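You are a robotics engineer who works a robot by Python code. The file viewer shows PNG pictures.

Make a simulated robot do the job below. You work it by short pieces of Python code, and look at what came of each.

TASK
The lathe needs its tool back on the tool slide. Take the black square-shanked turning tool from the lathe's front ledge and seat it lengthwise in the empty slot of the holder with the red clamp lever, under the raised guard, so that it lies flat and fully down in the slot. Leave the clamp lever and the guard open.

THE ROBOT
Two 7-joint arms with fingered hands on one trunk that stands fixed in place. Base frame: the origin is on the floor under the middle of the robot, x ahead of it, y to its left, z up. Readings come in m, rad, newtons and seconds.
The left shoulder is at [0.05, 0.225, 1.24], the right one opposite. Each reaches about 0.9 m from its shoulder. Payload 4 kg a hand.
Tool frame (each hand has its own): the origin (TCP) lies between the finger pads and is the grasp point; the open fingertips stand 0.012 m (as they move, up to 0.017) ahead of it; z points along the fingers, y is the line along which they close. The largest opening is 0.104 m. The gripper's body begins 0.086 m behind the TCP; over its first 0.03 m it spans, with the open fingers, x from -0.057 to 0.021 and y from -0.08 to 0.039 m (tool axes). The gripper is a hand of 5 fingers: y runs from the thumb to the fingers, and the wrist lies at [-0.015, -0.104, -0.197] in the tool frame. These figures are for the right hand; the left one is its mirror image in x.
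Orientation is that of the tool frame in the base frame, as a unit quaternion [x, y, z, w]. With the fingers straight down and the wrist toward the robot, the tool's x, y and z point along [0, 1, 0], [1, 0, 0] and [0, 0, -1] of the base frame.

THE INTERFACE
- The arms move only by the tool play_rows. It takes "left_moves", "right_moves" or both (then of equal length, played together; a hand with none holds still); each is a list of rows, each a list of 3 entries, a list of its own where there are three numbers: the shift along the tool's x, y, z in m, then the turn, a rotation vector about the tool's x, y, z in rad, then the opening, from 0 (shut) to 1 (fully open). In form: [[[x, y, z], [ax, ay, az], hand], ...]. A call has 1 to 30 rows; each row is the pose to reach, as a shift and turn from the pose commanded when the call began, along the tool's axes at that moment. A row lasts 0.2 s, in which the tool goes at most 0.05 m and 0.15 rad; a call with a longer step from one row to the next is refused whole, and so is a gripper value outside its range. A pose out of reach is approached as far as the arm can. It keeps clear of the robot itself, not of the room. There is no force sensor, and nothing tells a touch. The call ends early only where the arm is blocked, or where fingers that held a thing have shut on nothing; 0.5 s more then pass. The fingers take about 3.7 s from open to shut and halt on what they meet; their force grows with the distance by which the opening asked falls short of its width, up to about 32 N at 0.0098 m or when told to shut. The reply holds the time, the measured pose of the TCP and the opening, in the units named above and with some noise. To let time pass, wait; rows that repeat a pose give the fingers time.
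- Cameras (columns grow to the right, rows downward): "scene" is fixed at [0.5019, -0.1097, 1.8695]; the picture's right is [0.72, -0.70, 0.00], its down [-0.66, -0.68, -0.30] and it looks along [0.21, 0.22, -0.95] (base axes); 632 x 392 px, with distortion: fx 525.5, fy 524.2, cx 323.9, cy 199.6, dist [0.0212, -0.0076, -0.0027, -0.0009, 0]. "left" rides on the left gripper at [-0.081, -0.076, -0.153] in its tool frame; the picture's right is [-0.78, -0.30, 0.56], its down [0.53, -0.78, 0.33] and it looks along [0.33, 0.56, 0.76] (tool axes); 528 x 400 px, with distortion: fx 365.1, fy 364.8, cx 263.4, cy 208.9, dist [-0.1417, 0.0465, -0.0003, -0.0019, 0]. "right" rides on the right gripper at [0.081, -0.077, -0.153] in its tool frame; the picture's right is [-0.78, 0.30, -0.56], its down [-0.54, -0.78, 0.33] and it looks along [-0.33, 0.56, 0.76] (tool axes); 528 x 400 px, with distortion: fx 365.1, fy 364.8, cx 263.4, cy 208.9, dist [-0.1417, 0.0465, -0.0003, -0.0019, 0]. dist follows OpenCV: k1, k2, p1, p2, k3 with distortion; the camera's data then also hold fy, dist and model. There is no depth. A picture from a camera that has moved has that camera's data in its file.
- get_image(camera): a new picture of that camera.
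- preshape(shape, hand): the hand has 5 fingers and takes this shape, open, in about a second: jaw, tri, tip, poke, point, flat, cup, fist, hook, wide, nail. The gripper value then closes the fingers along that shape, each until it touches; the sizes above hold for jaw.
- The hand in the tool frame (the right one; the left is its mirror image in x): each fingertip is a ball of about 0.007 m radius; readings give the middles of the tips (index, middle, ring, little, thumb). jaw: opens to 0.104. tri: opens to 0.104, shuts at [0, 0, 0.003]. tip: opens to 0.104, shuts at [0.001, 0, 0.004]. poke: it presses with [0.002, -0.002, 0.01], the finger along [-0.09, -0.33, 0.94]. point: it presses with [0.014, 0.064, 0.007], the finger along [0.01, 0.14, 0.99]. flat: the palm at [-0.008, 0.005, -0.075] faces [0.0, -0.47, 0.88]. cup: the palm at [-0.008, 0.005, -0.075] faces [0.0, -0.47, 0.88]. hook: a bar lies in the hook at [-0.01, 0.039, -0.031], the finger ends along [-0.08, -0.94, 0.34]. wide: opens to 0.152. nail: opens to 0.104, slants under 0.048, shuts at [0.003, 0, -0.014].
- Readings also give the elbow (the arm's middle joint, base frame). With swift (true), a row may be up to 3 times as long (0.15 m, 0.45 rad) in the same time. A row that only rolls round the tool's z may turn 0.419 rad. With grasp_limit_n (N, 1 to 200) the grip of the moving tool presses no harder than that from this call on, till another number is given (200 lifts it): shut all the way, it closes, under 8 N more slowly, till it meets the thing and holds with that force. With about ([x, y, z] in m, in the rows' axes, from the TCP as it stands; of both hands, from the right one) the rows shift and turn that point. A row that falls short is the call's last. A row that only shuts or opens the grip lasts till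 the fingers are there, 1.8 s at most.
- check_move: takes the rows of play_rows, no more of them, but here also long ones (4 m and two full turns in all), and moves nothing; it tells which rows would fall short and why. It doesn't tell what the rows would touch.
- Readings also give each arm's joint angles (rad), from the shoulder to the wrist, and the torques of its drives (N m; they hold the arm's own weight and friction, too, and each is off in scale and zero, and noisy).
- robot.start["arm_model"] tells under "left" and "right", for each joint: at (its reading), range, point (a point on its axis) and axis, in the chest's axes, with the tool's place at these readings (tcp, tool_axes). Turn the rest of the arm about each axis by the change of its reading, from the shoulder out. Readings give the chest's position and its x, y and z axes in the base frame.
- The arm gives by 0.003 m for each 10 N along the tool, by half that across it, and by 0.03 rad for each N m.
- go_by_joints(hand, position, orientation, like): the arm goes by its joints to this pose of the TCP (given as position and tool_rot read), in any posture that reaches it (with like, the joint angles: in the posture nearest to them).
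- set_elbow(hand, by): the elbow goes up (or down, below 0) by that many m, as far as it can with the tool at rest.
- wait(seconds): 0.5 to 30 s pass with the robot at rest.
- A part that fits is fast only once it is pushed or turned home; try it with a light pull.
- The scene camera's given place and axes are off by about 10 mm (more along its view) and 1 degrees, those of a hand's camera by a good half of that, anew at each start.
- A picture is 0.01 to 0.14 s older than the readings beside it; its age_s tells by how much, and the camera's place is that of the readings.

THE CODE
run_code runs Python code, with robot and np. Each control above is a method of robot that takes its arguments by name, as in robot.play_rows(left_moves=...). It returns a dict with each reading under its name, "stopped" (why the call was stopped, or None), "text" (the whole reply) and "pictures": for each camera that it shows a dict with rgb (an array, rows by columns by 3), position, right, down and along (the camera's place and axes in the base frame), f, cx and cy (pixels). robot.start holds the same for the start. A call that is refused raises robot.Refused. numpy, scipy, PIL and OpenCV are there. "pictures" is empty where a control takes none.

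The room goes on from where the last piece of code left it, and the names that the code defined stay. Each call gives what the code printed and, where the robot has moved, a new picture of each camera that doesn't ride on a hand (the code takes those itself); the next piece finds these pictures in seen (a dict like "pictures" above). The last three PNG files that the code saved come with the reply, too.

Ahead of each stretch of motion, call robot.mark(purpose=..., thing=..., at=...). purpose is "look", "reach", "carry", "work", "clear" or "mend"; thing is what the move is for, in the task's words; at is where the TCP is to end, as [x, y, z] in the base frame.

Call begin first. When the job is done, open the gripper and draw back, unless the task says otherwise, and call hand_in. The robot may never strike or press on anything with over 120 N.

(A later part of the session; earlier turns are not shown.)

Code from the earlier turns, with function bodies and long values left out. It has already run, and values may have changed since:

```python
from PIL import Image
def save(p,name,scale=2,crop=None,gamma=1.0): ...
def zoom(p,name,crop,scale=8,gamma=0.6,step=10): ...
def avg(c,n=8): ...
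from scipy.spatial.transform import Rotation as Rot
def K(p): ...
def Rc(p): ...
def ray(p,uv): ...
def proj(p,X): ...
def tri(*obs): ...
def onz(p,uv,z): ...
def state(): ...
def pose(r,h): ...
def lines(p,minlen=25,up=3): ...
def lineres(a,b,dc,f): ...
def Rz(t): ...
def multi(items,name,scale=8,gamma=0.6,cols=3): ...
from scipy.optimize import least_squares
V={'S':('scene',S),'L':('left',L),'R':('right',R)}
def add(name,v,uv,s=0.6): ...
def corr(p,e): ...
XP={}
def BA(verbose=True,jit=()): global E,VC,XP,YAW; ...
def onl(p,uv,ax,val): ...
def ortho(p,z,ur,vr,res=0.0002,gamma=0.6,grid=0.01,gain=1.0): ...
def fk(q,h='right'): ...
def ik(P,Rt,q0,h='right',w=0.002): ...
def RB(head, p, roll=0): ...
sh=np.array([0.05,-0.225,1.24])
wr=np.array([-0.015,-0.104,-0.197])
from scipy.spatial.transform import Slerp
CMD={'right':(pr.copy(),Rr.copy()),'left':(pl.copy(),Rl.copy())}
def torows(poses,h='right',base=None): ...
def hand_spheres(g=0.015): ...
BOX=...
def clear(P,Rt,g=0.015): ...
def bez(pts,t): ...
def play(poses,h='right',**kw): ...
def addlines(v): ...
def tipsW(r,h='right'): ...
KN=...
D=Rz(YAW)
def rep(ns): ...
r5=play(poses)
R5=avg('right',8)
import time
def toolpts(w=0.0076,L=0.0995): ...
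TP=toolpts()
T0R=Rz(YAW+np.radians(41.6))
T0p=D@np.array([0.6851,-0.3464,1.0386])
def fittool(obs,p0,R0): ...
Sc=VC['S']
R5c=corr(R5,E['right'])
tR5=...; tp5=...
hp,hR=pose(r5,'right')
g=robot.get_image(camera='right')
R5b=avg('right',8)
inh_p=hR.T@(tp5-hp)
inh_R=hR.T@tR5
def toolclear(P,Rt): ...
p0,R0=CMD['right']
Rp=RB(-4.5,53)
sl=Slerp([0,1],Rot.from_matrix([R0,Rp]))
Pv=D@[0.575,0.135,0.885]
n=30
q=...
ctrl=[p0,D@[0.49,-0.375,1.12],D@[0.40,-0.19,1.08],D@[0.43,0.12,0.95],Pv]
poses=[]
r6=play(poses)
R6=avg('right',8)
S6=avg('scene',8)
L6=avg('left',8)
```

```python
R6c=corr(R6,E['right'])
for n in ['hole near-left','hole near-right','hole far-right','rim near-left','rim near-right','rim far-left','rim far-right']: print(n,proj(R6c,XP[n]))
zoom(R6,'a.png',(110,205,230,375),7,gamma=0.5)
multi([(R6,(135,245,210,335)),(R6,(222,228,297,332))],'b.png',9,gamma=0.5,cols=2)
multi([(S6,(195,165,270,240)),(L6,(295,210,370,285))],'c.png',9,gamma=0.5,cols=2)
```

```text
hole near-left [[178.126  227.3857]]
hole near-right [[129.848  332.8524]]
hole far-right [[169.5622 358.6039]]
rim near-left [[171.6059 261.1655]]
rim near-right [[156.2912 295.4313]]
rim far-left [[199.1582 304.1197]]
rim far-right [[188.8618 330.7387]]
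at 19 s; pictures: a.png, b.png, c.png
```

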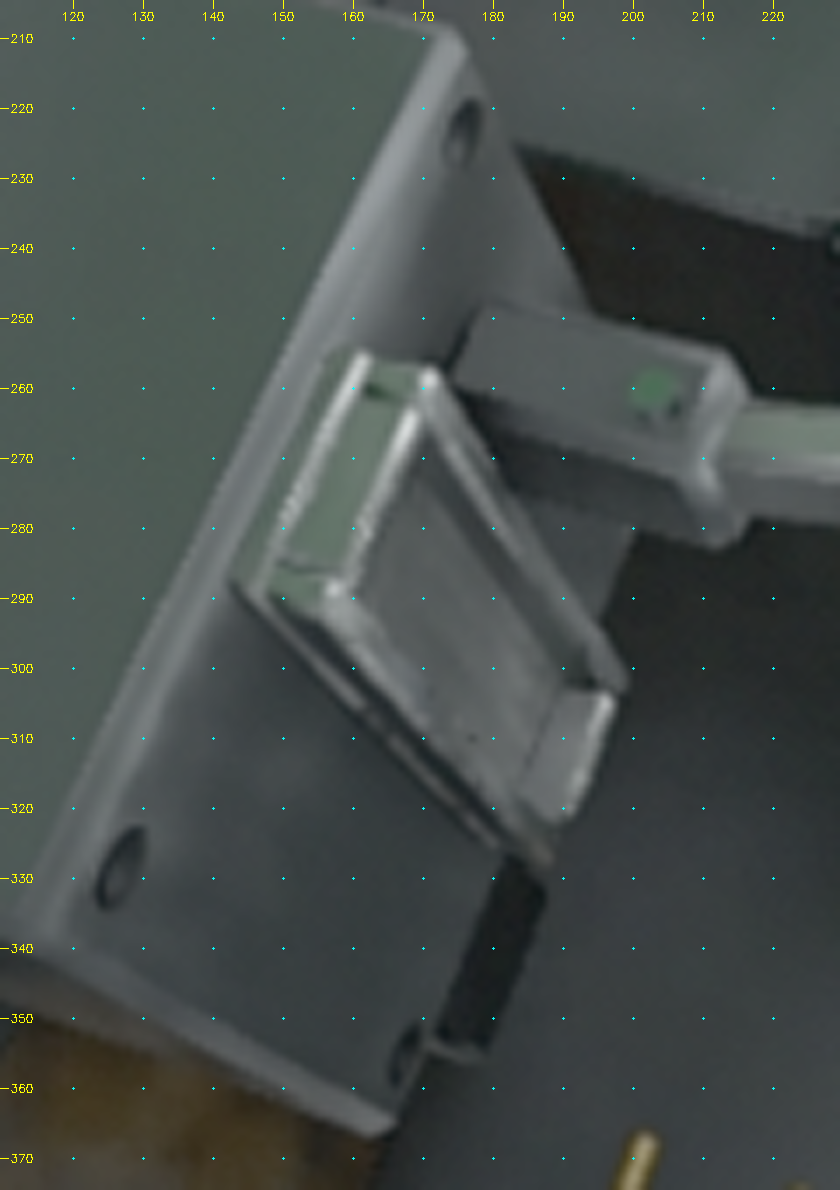

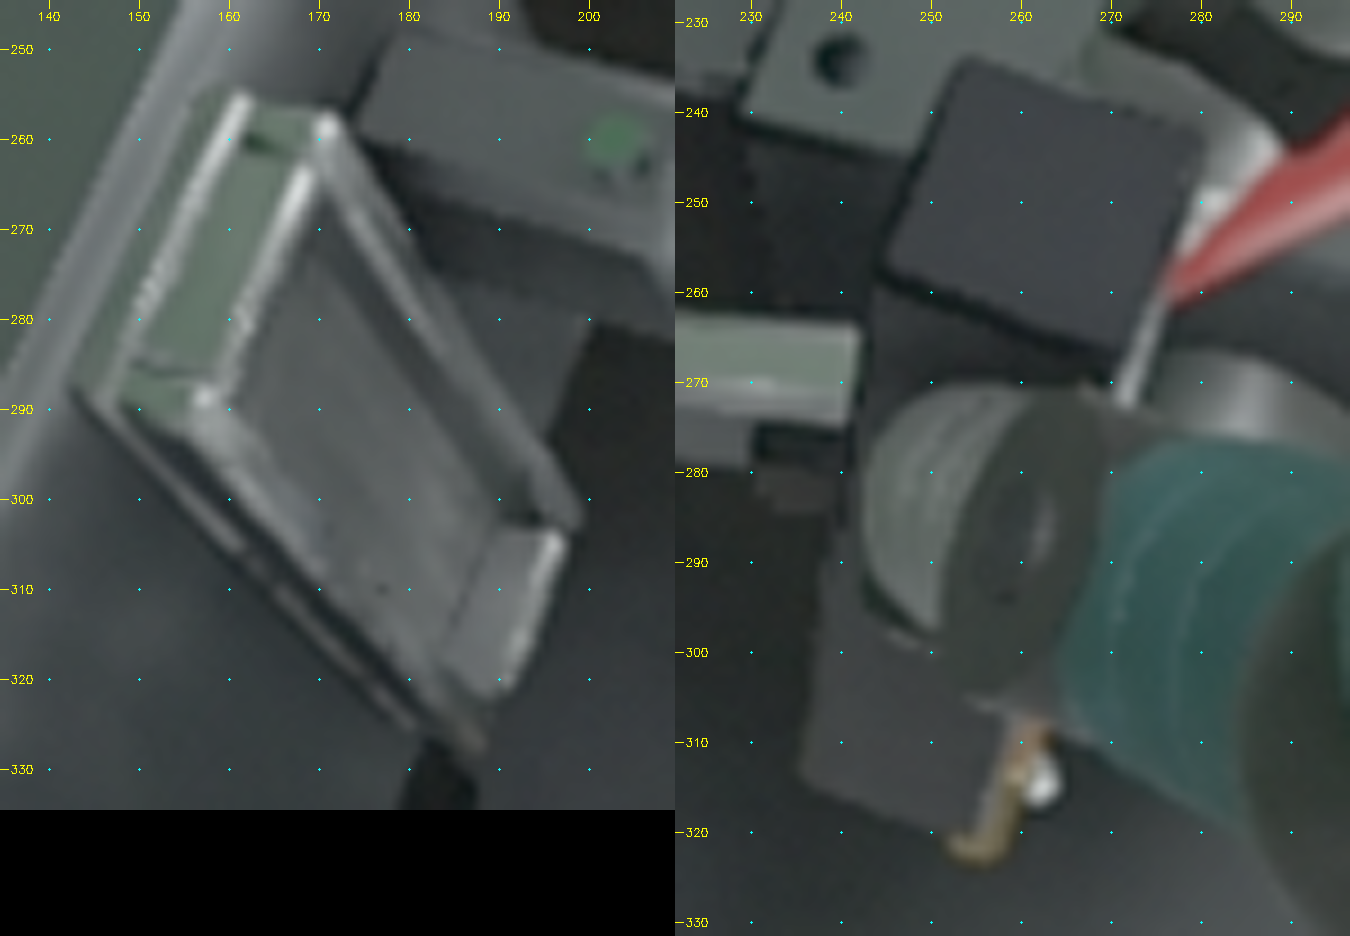

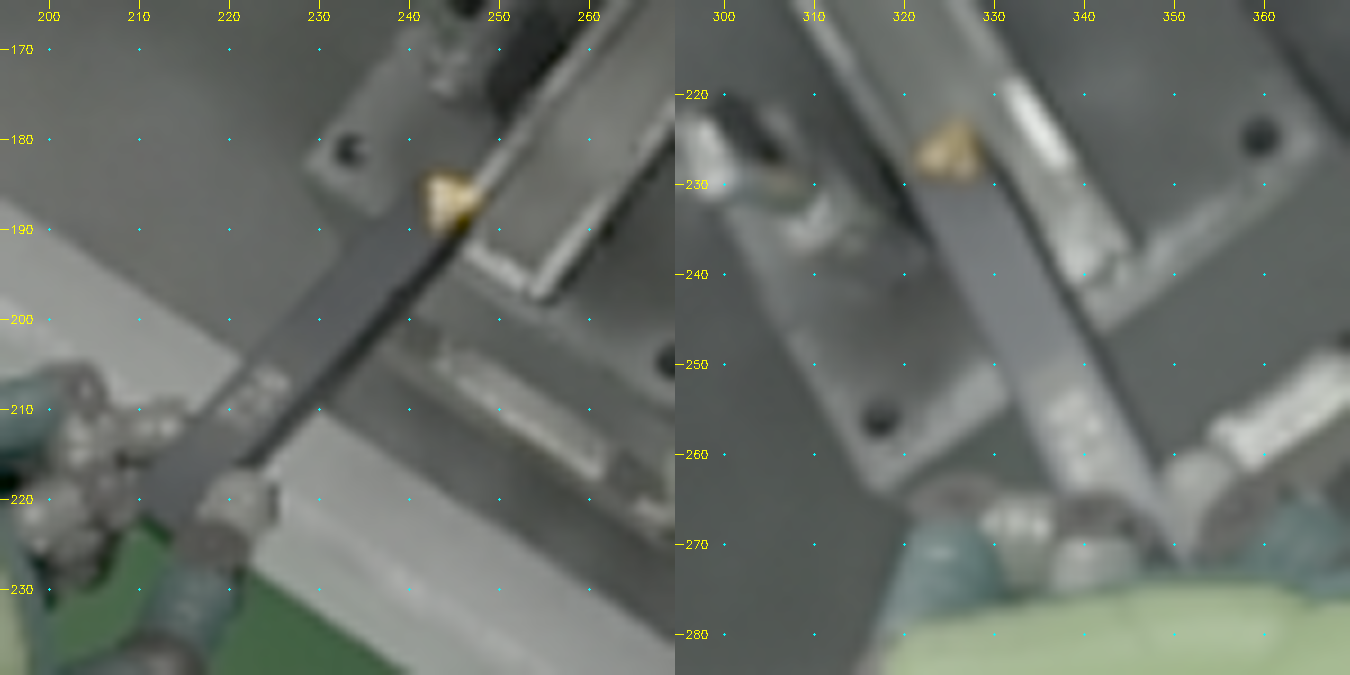

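```python
V['R6']=('right',R6)
for n,uv,s in [('hole near-left',(175.8,223.5),0.5),('hole near-right',(126.8,328.5),0.5),('hole far-right',(167.7,355.2),0.6),('rim near-left',(171.5,256.7),0.8),('rim near-right',(155.7,292.5),0.8),('rim far-left',(199.8,300.5),0.8),('rim far-right',(188.7,328),0.8),('lever end',(316,236),4)]: add(n,'R6',uv,s)
add('ins6','R6',(259.5,314),1.5);add('ins6','S',(244.3,186.8),0.5);add('ins6','L',(325.3,226.8),0.5)
t6=tipsW(r6)
KN+=[('S',t6[4],(221.5,220),1.0),('S',t6[0],(212.3,212.5),1.0),('L',t6[4],(353,264),1.0)]
addlines('R6')
BA(verbose=False,jit=('R','R1','R2','R6'));D=Rz(YAW)
rep(['hole near-left','hole near-right','hole far-right','hole far-left','rim near-left','rim near-right','rim far-left','rim far-right','ins6','lever end','tail tr','tail bl','head bl','head tl'])
print([(v,(proj(VC[v],W)[0]-uv).round(1).tolist()) for v,W,uv,s in KN])
Sc,Lc,R6c=VC['S'],VC['L'],VC['R6']
hp,hR=pose(r6,'right')
tp6,tR6=fittool([(R6c,'tbl',(253.3,233.3),0.7),(R6c,'ttl',(281.3,242),0.7),(R6c,'ttr',(271.5,268),1),(R6c,'tbr',(243.5,258.5),1),(R6c,'hbr',(235,314.7),0.7),(R6c,'htr',(255.5,321),1),(Sc,'insert',(244.3,186.8),0.5),(Sc,'label',(222.7,208.7),0.5),(Lc,'insert',(325.3,226.8),0.5),(Lc,'label',(339,257.5),0.7)],hp+hR@inh_p,hR@inh_R)
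print('tips in tool',(t6[[0,4]]-tp6)@tR6)
rn=XP['rim near-left']@D;rf=XP['rim far-right']@D
print('near face: inner-left',onl(R6c,(165,261),0,rn[0]),'inner right',onl(R6c,(153,285.7),0,rn[0]),'floor lvl',onl(R6c,(155.5,271),0,rn[0]),'base',onl(R6c,(142.5,288),0,rn[0]))
print('far floor',onl(R6c,(186.5,310),0,rf[0]-0.004))
zb=(XP['hole near-left']@D)[2]
print('post',onl(R6c,(174,259),2,zb),onl(R6c,(178.5,248),2,zb))
```

```text
cost 161.52575030980216 yaw 11.248741999252813 0.10195579014001578
scene [-0.3796 -0.5967  0.8253] [ 0.0006 -0.0054 -0.0072] sd [0.1165 0.094  0.102 ] [0.0015 0.0018 0.0014]
left [-0.1283  0.4891 -1.1311] [ 0.0008 -0.0024  0.0136] sd [0.1227 0.1117 0.0942] [0.001  0.0011 0.0017]
right [0.0733 0.0272 0.1034] [-0.0018  0.0044 -0.0087] sd [0.1086 0.0674 0.0688] [0.0006 0.0006 0.0009]
hole near-left [0.6707 0.1897 0.7814] {'S': [0.1, -0.0], 'L': [0.0, 0.0], 'R6': [0.1, 0.0]}
hole near-right [0.6707 0.0919 0.7814] {'S': [0.1, 0.1], 'L': [0.0, 0.2], 'R6': [0.1, -0.0]}
hole far-right [0.7866 0.0919 0.7814] {'L': [-0.0, -0.1], 'R6': [-0.2, -0.1]}
hole far-left  [0.7866 0.1898 0.7814] {'S': [-0.0, 0.1], 'L': [-0.0, -0.0]}
rim near-left  [0.6617 0.1555 0.7951] {'S': [-0.7, -0.0], 'L': [-0.4, 0.1], 'R6': [0.1, 0.3]}
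rim near-right [0.6617 0.1238 0.7951] {'S': [-0.8, 0.3], 'L': [-0.4, -0.5], 'R6': [-0.0, -0.2]}
rim far-left   [0.7775 0.1555 0.7952] {'S': [-0.3, -0.7], 'L': [0.0, 0.8], 'R6': [-0.4, 0.3]}
rim far-right  [0.7774 0.1239 0.7952] {'S': [0.1, 0.1], 'L': [0.1, -0.4], 'R6': [-0.1, 0.2]}
ins6           [0.656  0.1289 0.8791] {'R6': [0.0, 0.3], 'S': [0.1, -0.1], 'L': [-0.0, 0.1]}
lever end      [0.7078 0.2304 0.9006] {'S': [-0.7, 0.2], 'L': [0.0, -0.6], 'R6': [-1.9, -0.6]}
tail tr        [ 0.6898 -0.3534  1.0456] {'R1': [-0.1, 0.3], 'R': [0.6, -0.5], 'S': [0.3, -0.5], 'R2': [-0.2, -0.4]}
tail bl        [ 0.6792 -0.3424  1.031 ] {'R1': [-0.5, -0.4], 'R': [0.2, 0.2], 'S': [0.3, 0.3], 'R2': [-0.0, 0.0]}
head bl        [ 0.7531 -0.2767  1.0311] {'R1': [-0.3, 0.4], 'R': [-0.2, -0.1], 'S': [0.2, 0.1]}
head tl        [ 0.7531 -0.2766  1.0455] {'R1': [0.8, 0.3], 'R': [-0.3, -0.0], 'S': [-0.2, 0.3]}
[('L', [-1.1, -1.6]), ('L', [-0.5, -0.8]), ('L', [-0.5, -0.5]), ('R', [-0.3, -0.0]), ('R', [-1.5, 1.3]), ('R', [-0.8, 1.6]), ('R', [1.1, -2.4]), ('S', [1.1, -0.6]), ('S', [0.6, -0.0]), ('S', [-0.3, -2.2]), ('R2', [-1.1, 2.0]), ('R2', [-2.2, 2.5]), ('R1', [1.3, -0.4]), ('R1', [0.9, 1.4]), ('S', [0.7, -0.3]), ('S', [0.6, 1.2]), ('S', [0.1, 0.4]), ('S', [1.0, -0.3]), ('L', [0.5, 0.9])]
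tail [0.5598 0.1364 0.8838] head [0.6581 0.1311 0.8696] yaw,pitch(down),roll [-3.0589  8.1878  1.0937] res [-0.2 -0.4 -0.3  0.7  0.9  0.1 -0.2 -0.4  0.2  0.1 -0.7  0.7 -0.2 -0.5 -0.  -0.4 -0.6  0.4  0.7  0.9]
tips in tool [[ 0.018   0.0114  0.0017]
 [ 0.0149 -0.0128  0.0027]]
near face: inner-left [0.6617 0.1506 0.7913] inner right [0.6617 0.1282 0.7907] floor lvl [0.6617 0.1403 0.7873] base [0.6617 0.1239 0.7833]
far floor [0.7734 0.1409 0.7868]
post [0.6996 0.1673 0.7814] [0.6986 0.1786 0.7814]
at 19 s; pictures: none, as the robot has not moved
```

```python
inh_p=hR.T@(tp6-hp);inh_R=hR.T@tR6
BOX['block']=((0.657,0.083,0.7),(0.795,0.199,0.783));BOX['post']=((0.693,0.166,0.78),(0.725,0.19,0.85))
def handfor(tail,pitch,yaw=0,roll=0):
    Rt=D@Rot.from_euler('ZYX',[yaw,pitch,roll],degrees=True).as_matrix()
    Rh=Rt@inh_R.T;return D@np.array(tail)-Rh@inh_p,Rh
Pf,Rf=handfor([0.669,0.1396,0.802],4.3)
print(Pf@D,np.linalg.norm(Pf+Rf@wr-sh),clear(Pf,Rf,0.018),(Pf+Rf@wr)@D)
Ph,Rh=handfor([0.668,0.1396,0.818],4.0)
p0,R0=CMD['right'];sl=Slerp([0,1],Rot.from_matrix([R0,Rh]))
ctrl=[p0,Ph+D@[-0.02,0,0.04],Ph];n=12;poses=[]
for i in range(1,n+1):
    s=i/n;t=0.2*s+0.8*(3*s*s-2*s**3);tr=1-(1-t)**2
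    poses.append((bez(ctrl,t),sl(tr).as_matrix(),0.0))
print([clear(P,Rt)[0] for P,Rt,g in poses[6:]])
c=robot.check_move(right_moves=torows(poses+[(Pf,Rf,0)]));print(c['text'])
if c['text'].startswith('every row'):
    robot.mark(purpose='carry',thing='black turning tool',at=Pf.tolist())
    r7=play(poses)
    R7=avg('right',6);S7=avg('scene',6);L7=avg('left',6)
    save(S7,'a.png',2,gamma=0.7);zoom(R7,'b.png',(190,215,310,340),8,gamma=0.5)
    Image.fromarray(np.hstack([ortho(p,0.795,(0.635,0.795),(0.09,0.21),gain=1.5) for p in (corr(S7,E['scene']),corr(L7,E['left']))])).save('c.png')
```

```text
[0.6838 0.1377 0.806 ] 0.6634430579958721 [('post', (0.005, 0)), ('block', (0.009, 0)), ('headbox', (0.019, 34))] [0.5251 0.0381 0.9275]
[('post', (0.029, 0)), ('post', (0.02, 0)), ('post', (0.014, 0)), ('post', (0.011, 0)), ('post', (0.009, 0)), ('post', (0.008, 0))]
every row is in reach
right fingertips at the last pose, as now bent (base frame): [[0.644, 0.282, 0.804], [0.6, 0.259, 0.846], [0.604, 0.258, 0.863], [0.606, 0.257, 0.877], [0.646, 0.258, 0.804]]
t 21.8 tcp lathe [0.682  0.1371 0.8241] err [-0.0008 -0.0006  0.002 ] rot err [-0.0024 -0.0004 -0.0016] open 0.0091
q [1.005, -0.257, -1.599, 0.691, 0.354, -0.173, -0.401] tau [18.96, -7.57, 4.33, 2.68, 0.18, 1.16, -0.07] elbow [ 0.3027 -0.1796  1.0625]
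tips [[-0.0006, 0.0132, 0.0041], [-0.0069, -0.0022, -0.0588], [-0.0249, -0.0039, -0.0647], [-0.0369, -0.005, -0.0709], [0.0046, -0.0086, 0.0025]]
at 22 s; pictures: scene, a.png, b.png, c.png
```

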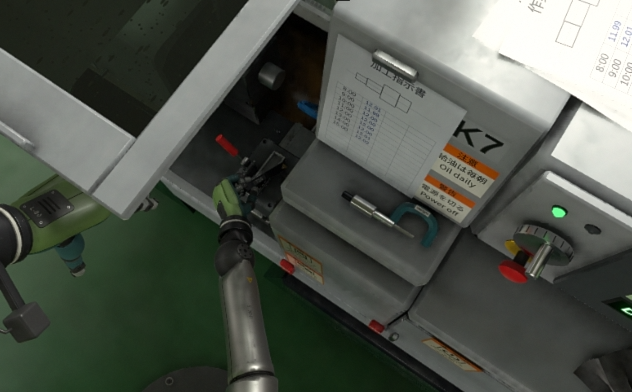

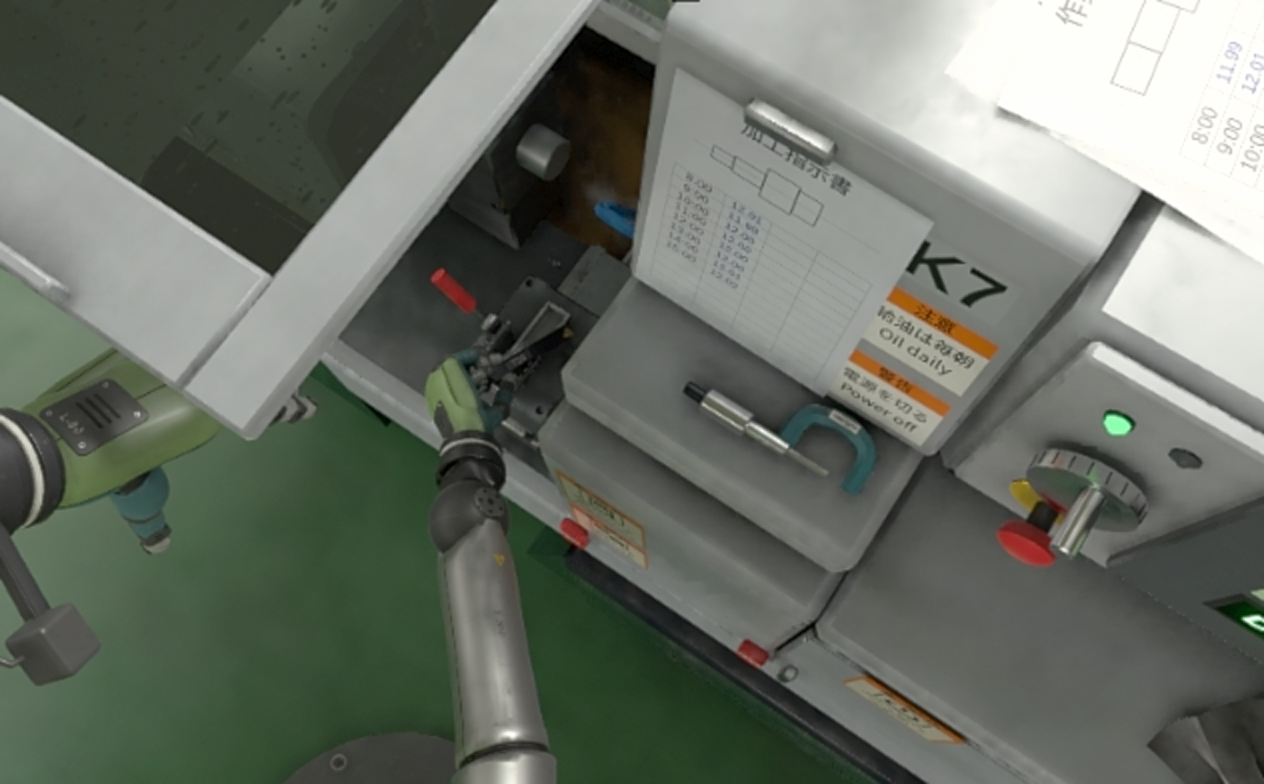

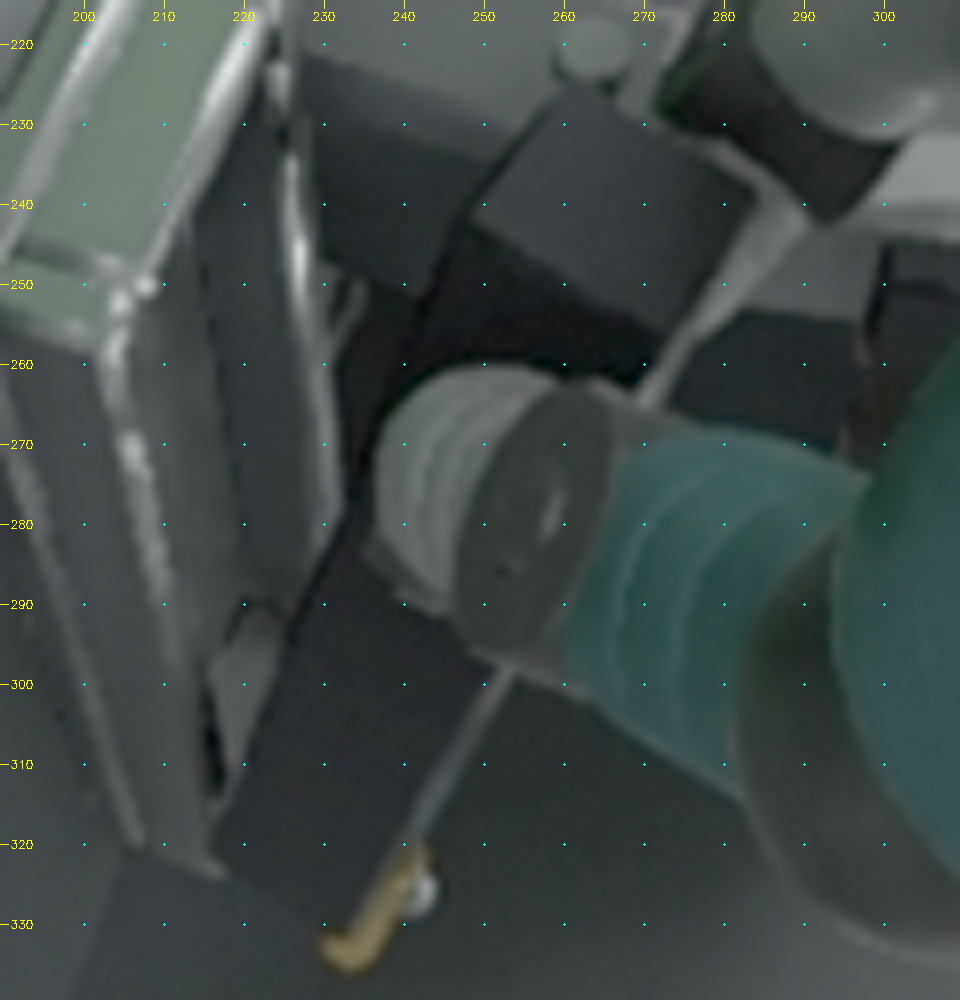

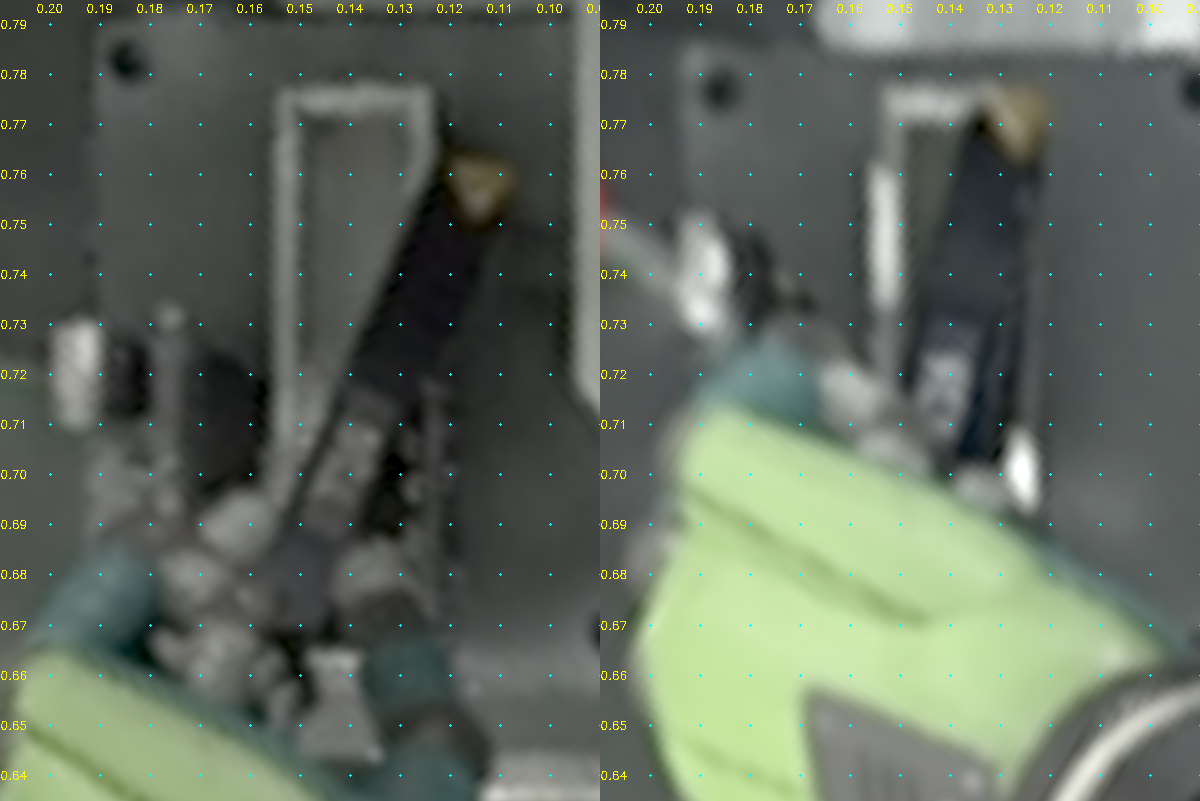

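```python
R8=avg('right',2);S8=avg('scene',2);L8=avg('left',2)
multi([(R7,(175,200,300,345)),(R8,(175,200,300,345))],'a.png',6,gamma=0.45,cols=2)
multi([(S8,(235,145,300,205)),(L8,(290,185,355,245))],'b.png',10,gamma=0.45,cols=2)
save(R8,'c.png',2,gamma=0.6)
```

```text
at 22 s; pictures: a.png, b.png, c.png
```

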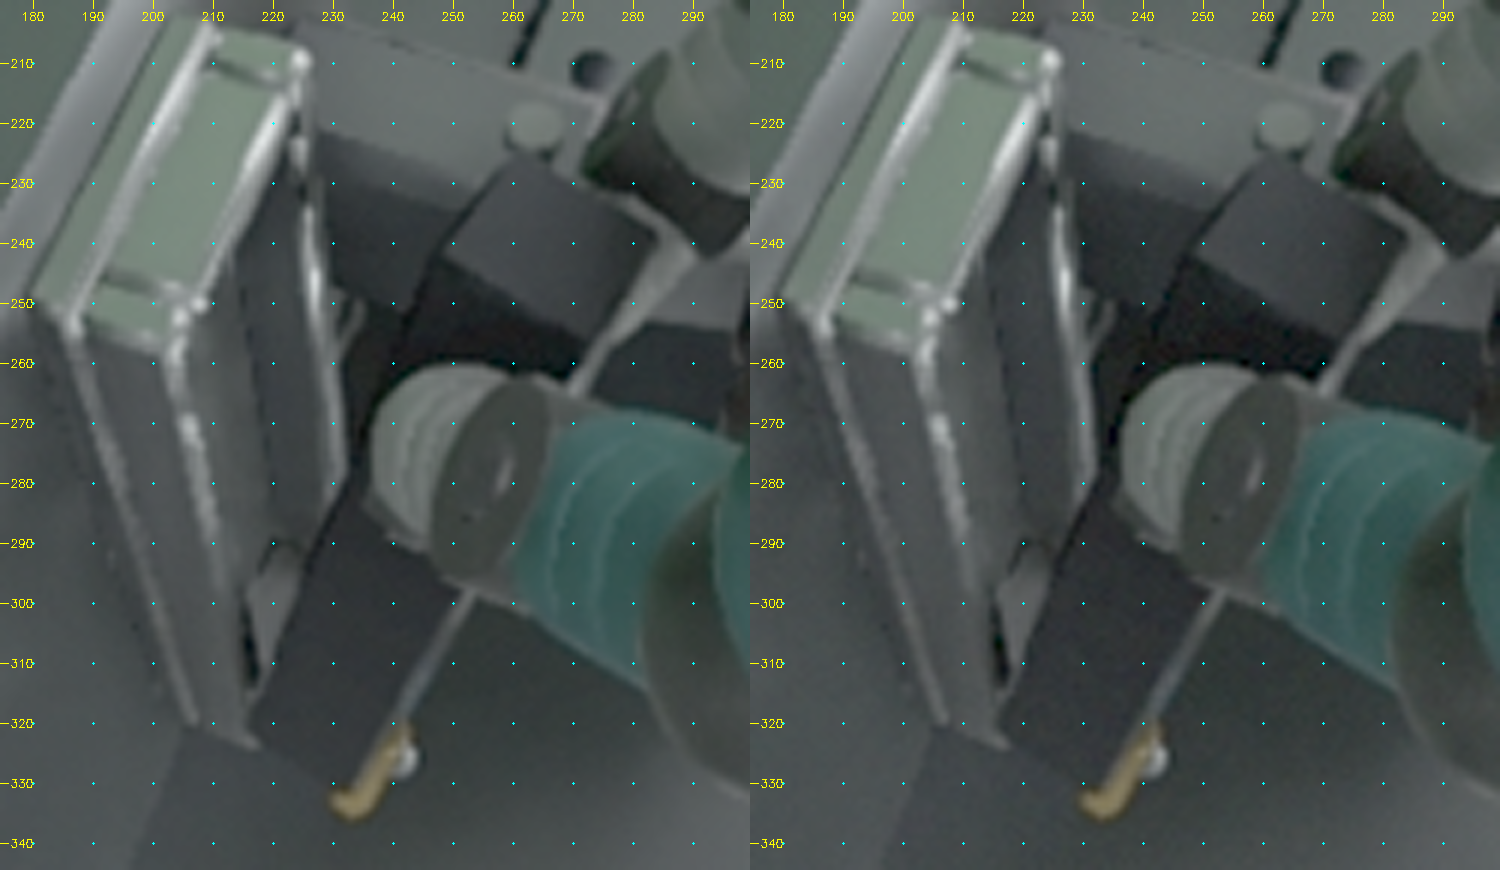

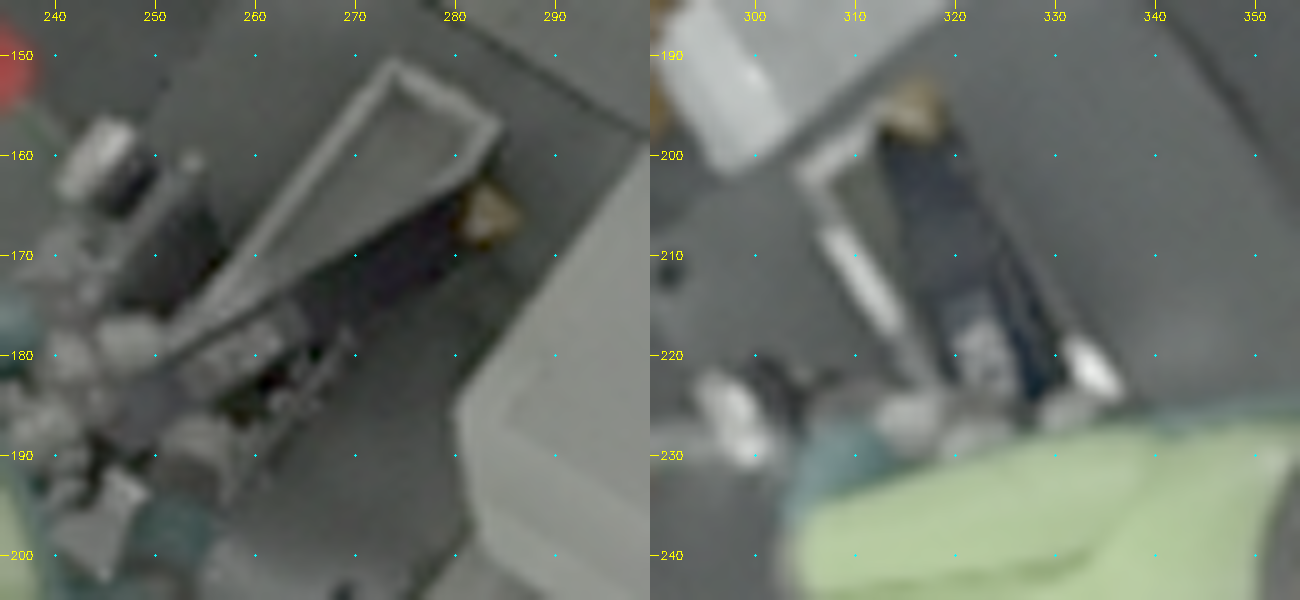

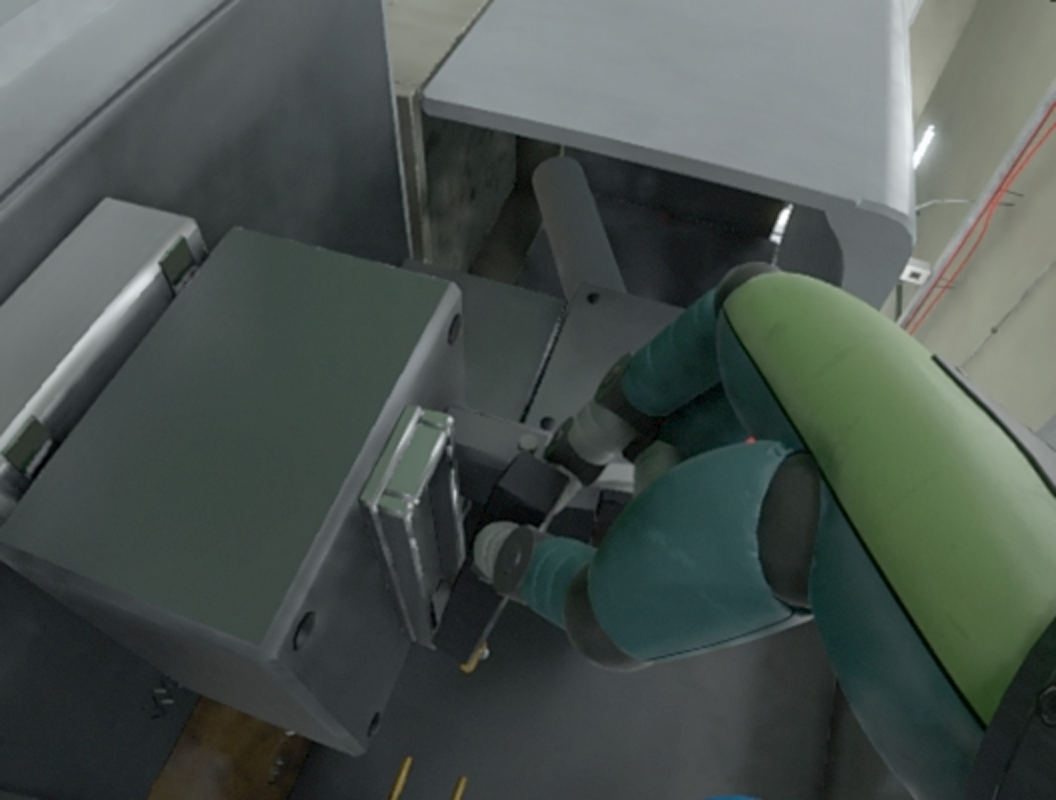

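```python
def lock(p,obs):
    # refine a hand picture's pose on known holder points
    def f(e):
        c=corr(p,E['right']+e)
        return np.r_[np.concatenate([(proj(c,XP[n])[0]-uv)/s for n,uv,s in obs]),e/[0.003,0.003,0.003,0.001,0.001,0.001]]
    s=least_squares(f,np.zeros(6),x_scale=0.001);c=corr(p,E['right']+s.x)
    c0=corr(p,E['right']);X=XP['rim near-right'];Xr=c0['position']+Rc(c0)@Rc(c).T@(X-c['position'])
    print('lock',s.fun.round(1),'slot appears shifted by',(Xr-X)@D);return c
R8c=lock(R8,[('rim near-left',(225.8,207.5),0.8),('rim near-right',(204,258.5),0.8),('rim far-right',(217.5,324.5),1),('hole near-left',(227.3,164.5),0.8),('hole near-right',(152,315.5),0.8),('hole far-right',(187.3,362),0.8)])
hp,hR=pose(r7,'right')
tp8,tR8=fittool([(R8c,'tbl',(261,224),1),(R8c,'ttl',(285,238.3),1),(R8c,'ttr',(273.3,257),1),(R8c,'tbr',(247,242.3),1),(R8c,'hbr',(215.5,322),1.2),(R8c,'htr',(233,332),1.5),(R8c,'insert',(239,324.8),1),(Sc,'insert',(283,166),0.5),(Sc,'label',(258,180),0.5),(Lc,'insert',(315.7,195.8),0.5),(Lc,'label',(322.7,220),0.7)],hp+hR@inh_p,hR@inh_R)
print('tips in tool',(tipsW(r7)[[0,4]]-tp8)@tR8,'tips',tipsW(r7)[[0,4]]@D)
for k in ('tbl','tbr','hbl','hbr'): print(k,(tp8+tR8@TP[k])@D)
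inh8_p=hR.T@(tp8-hp);inh8_R=hR.T@tR8
print('in-hand change',Rot.from_matrix(inh8_R@inh_R.T).as_rotvec(degrees=True))
```

```text
lock [ 1.3 -0.5 -0.8 -0.2  1.2  0.5 -0.7  0.2  0.1  0.  -0.7  0.1 -0.2  0.2 -0.1  0.3 -0.3 -0.3] slot appears shifted by [ 0.0004 -0.0001 -0.0004]
tail [0.6624 0.1438 0.8209] head [0.7584 0.1246 0.8033] yaw,pitch(down),roll [-11.3147  10.231   10.768 ] res [-0.1 -0.7  1.   0.3 -0.4  1.3 -0.5 -0.4 -1.9  0.6 -1.   1.8 -0.3  2.8 -7.2 -7.9 -1.5 -2.7  3.8  0.4  2.5  2.8]
tips in tool [[ 0.0214  0.0117  0.003 ]
 [ 0.0217 -0.0108  0.004 ]] tips [[0.6861 0.1502 0.8222]
 [0.6815 0.1284 0.819 ]]
tbl [0.6631 0.1527 0.815 ]
tbr [0.6596 0.1382 0.8122]
hbl [0.7591 0.1335 0.7973]
hbr [0.7557 0.119  0.7945]
in-hand change [ 4.33    5.5432 16.2438]
at 22 s; pictures: none, as the robot has not moved
```

```python
print([(p['age_s']) for p in (R7,S7,L7,R8,S8,L8,R6,S6,L6)])
print('right only')
a=fittool([(R8c,'tbl',(261,224),1),(R8c,'ttl',(285,238.3),1),(R8c,'ttr',(273.3,257),1),(R8c,'tbr',(247,242.3),1),(R8c,'hbr',(215.5,322),1.2),(R8c,'htr',(233,332),1.5),(R8c,'insert',(239,324.8),1),(Lc,'label',(322.7,220),2)],tp8,tR8)
print('S-R',*[(tri((Sc,(283,166)),(R8c,(239,324.8)))[0]@D,tri((Sc,(283,166)),(R8c,(239,324.8)))[1])])
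print('L-R',*[(tri((Lc,(315.7,195.8)),(R8c,(239,324.8)))[0]@D,tri((Lc,(315.7,195.8)),(R8c,(239,324.8)))[1])])
print('L-S',*[(tri((Lc,(315.7,195.8)),(Sc,(283,166)))[0]@D,tri((Lc,(315.7,195.8)),(Sc,(283,166)))[1])])
for z in (0.80,0.81,0.82,0.83): print(z,'ins S',onl(Sc,(283,166),2,z),'L',onl(Lc,(315.7,195.8),2,z),'label S',onl(Sc,(258,180),2,z),'L',onl(Lc,(322.7,220),2,z))
zoom(seen['scene'],'a.png',(235,145,300,205),10,gamma=0.45)
```

```text
[0.03, 0.112, 0.022, 0.03, 0.112, 0.022, 0.028, 0.077, 0.021]
right only
tail [0.6687 0.1472 0.8201] head [0.7646 0.1277 0.8026] yaw,pitch(down),roll [-11.4853  10.1811   9.0625] res [-0.5 -0.1  0.  -0.2 -0.1  0.4  0.4 -0.1 -0.6 -0.7 -0.1  0.2  0.6  0.5 -0.6  0.3]
S-R (array([0.7524, 0.1164, 0.8111]), array([0.0061, 0.0061]))
L-R (array([0.7598, 0.1246, 0.8115]), array([0., 0.]))
L-S (array([0.7565, 0.1178, 0.8106]), array([0.0074, 0.0074]))
0.8 ins S [0.7563 0.1135 0.8   ] L [0.7676 0.1264 0.8   ] label S [0.6995 0.1399 0.8   ] L [0.715  0.1406 0.8   ]
0.81 ins S [0.7537 0.1106 0.81  ] L [0.7609 0.1249 0.81  ] label S [0.6974 0.1367 0.81  ] L [0.7092 0.1388 0.81  ]
0.82 ins S [0.7511 0.1076 0.82  ] L [0.7542 0.1233 0.82  ] label S [0.6953 0.1335 0.82  ] L [0.7034 0.137  0.82  ]
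0.83 ins S [0.7485 0.1047 0.83  ] L [0.7475 0.1218 0.83  ] label S [0.6932 0.1303 0.83  ] L [0.6976 0.1352 0.83  ]
at 22 s; pictures: a.png
```

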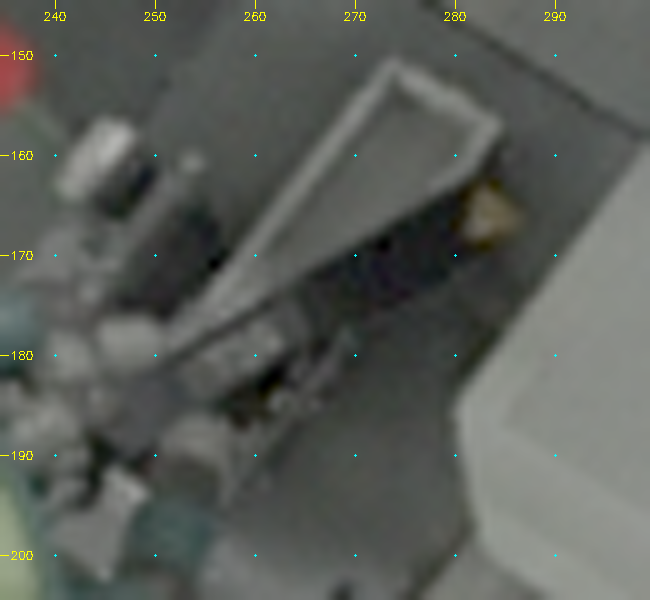

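```python
def look(tag=''):
    global Rn,Sn,Ln
    Rn=avg('right',2);Sn=avg('scene',2);Ln=avg('left',2);print('ages',Rn['age_s'],Sn['age_s'],Ln['age_s'])
    zoom(Rn,'a.png',(185,190,315,345),7,gamma=0.45)
    multi([(Sn,(235,145,300,205)),(Ln,(290,185,355,245))],'b.png',10,gamma=0.45,cols=2)
    Image.fromarray(np.hstack([ortho(p,0.795,(0.635,0.795),(0.09,0.21),gain=1.5) for p in (corr(Sn,E['scene']),corr(Ln,E['left']))])).save('c.png')
r9=robot.wait(seconds=0.5)
print({k:v for k,v in r9.items() if k.startswith('right') or k=='time'})
look()
```

```text
{'time': 22.3, 'right_position': [0.642, 0.2686, 0.8257], 'right_tool_rot': [-0.081, 0.874, 0.038, 0.478], 'right_opening': 0.0072, 'right_shape': 'tip', 'right_fingertips': [[0.008, -0.0267, -0.0205], [-0.009, -0.0013, -0.0592], [-0.0249, -0.0039, -0.0647], [-0.0369, -0.005, -0.0709], [-0.0081, 0.0116, -0.0091]], 'right_joint angles': [1.007, -0.255, -1.6, 0.693, 0.356, -0.171, -0.401], 'right_joint torques': [17.4, -5.98, 4.31, 2.56, 0.13, 0.77, -0.03], 'right_elbow': [0.3317, -0.1193, 1.0636]}
ages 0.045 0.095 0.038
at 23 s; pictures: scene, a.png, b.png, c.png
```

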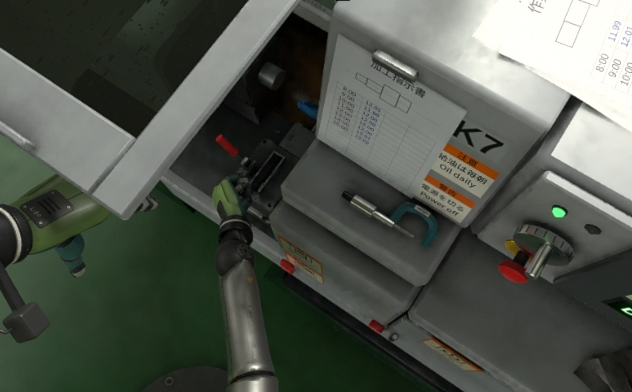

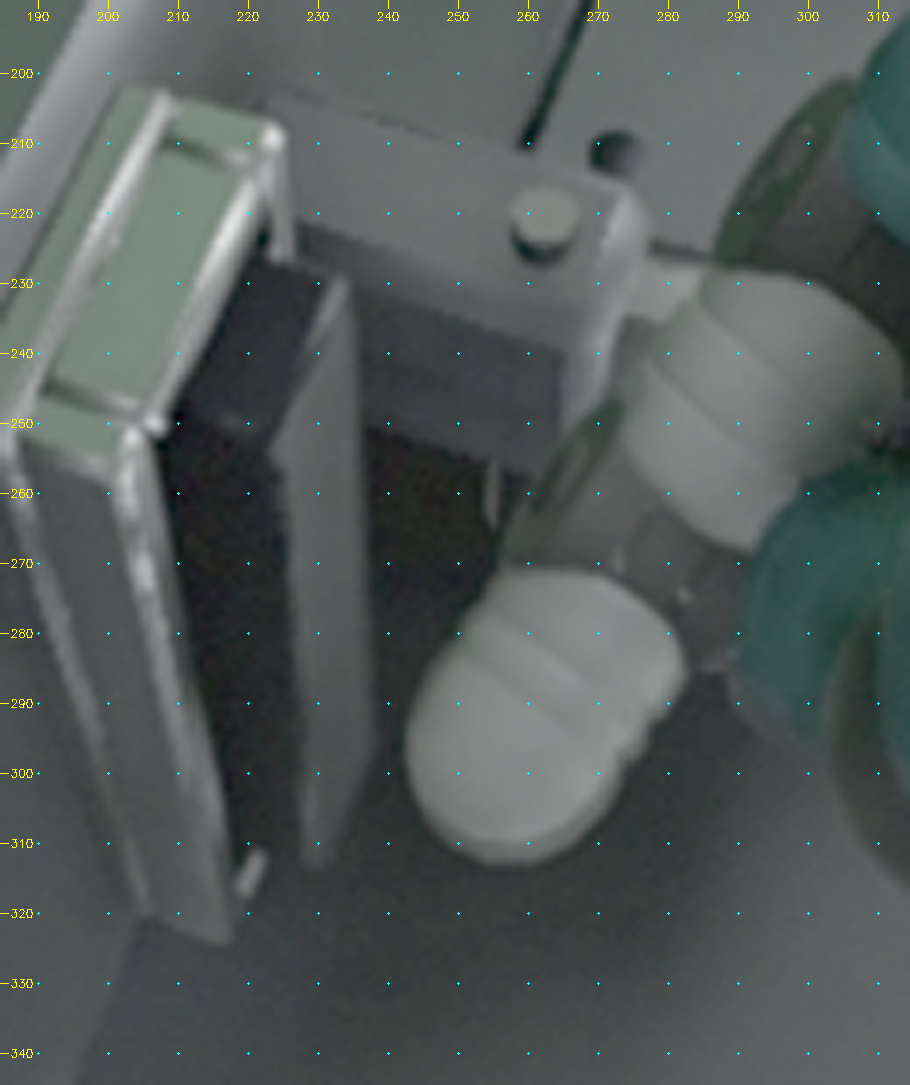

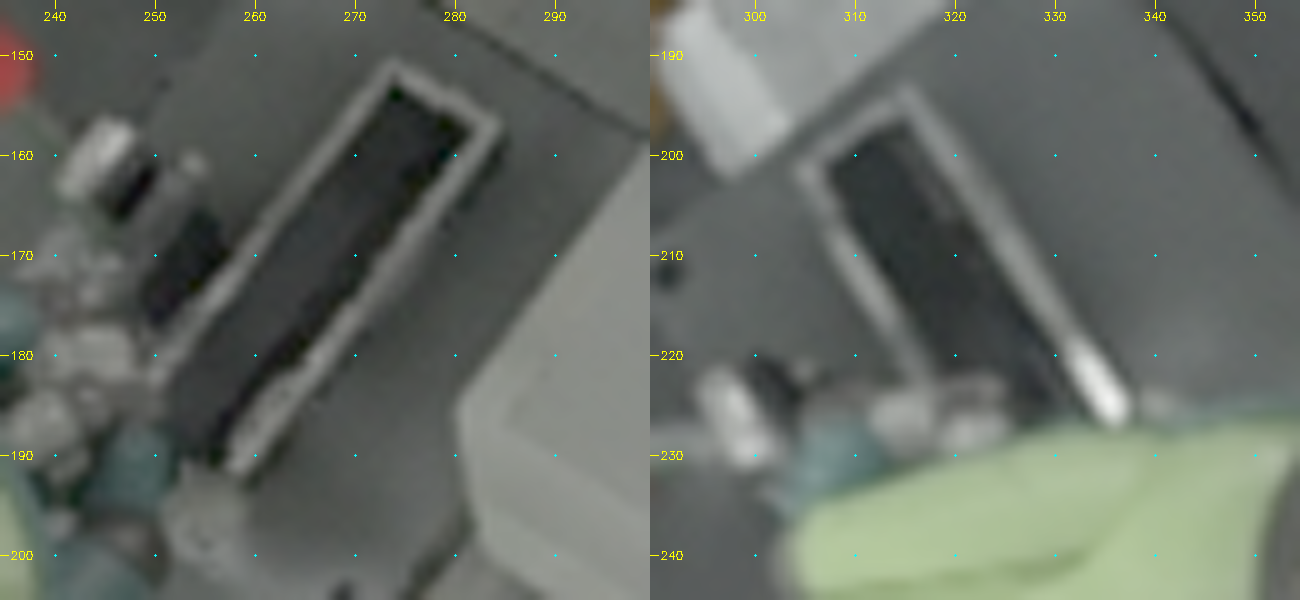

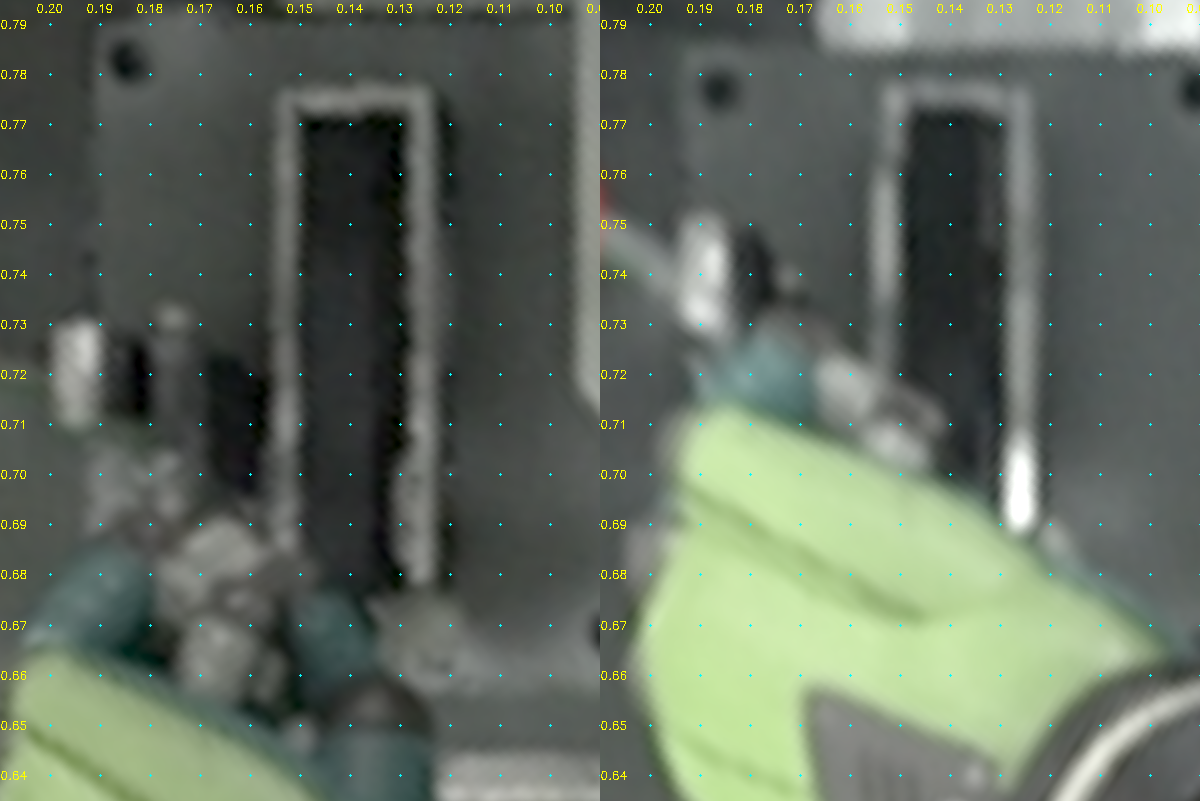

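```python
Rn=avg('right',24);Sn=avg('scene',24);Ln=avg('left',24)
multi([(Rn,(205,275,255,330)),(Sn,(255,140,305,195)),(Ln,(285,180,335,235))],'a.png',10,gamma=0.4,cols=3)
zoom(Rn,'b.png',(140,150,320,375),5,gamma=0.45)
save(Rn,'c.png',2,gamma=0.6)
Rnc=corr(Rn,E['right'])
for k,uv in dict(ttl=(234.5,229),ttr=(222.5,255),htl=(238,296),htr=(229,313.5)).items(): print(k,[onl(Rnc,uv,0,u) for u in ((0.668,0.672) if k[0]=='t' else (0.767,0.771))])
for nme in ['rim near-left','rim near-right','rim far-right']: print(nme,proj(Rnc,XP[nme]))
```

```text
ttl [array([0.668 , 0.1473, 0.8024]), array([0.672 , 0.1495, 0.8015])]
ttr [array([0.668, 0.131, 0.802]), array([0.672 , 0.1328, 0.8011])]
htl [array([0.767 , 0.1469, 0.8027]), array([0.771 , 0.1483, 0.8021])]
htr [array([0.767 , 0.1319, 0.801 ]), array([0.771 , 0.1331, 0.8005])]
rim near-left [[226.6161 206.3447]]
rim near-right [[203.0638 257.6189]]
rim far-right [[218.5043 324.9591]]
at 23 s; pictures: a.png, b.png, c.png
```

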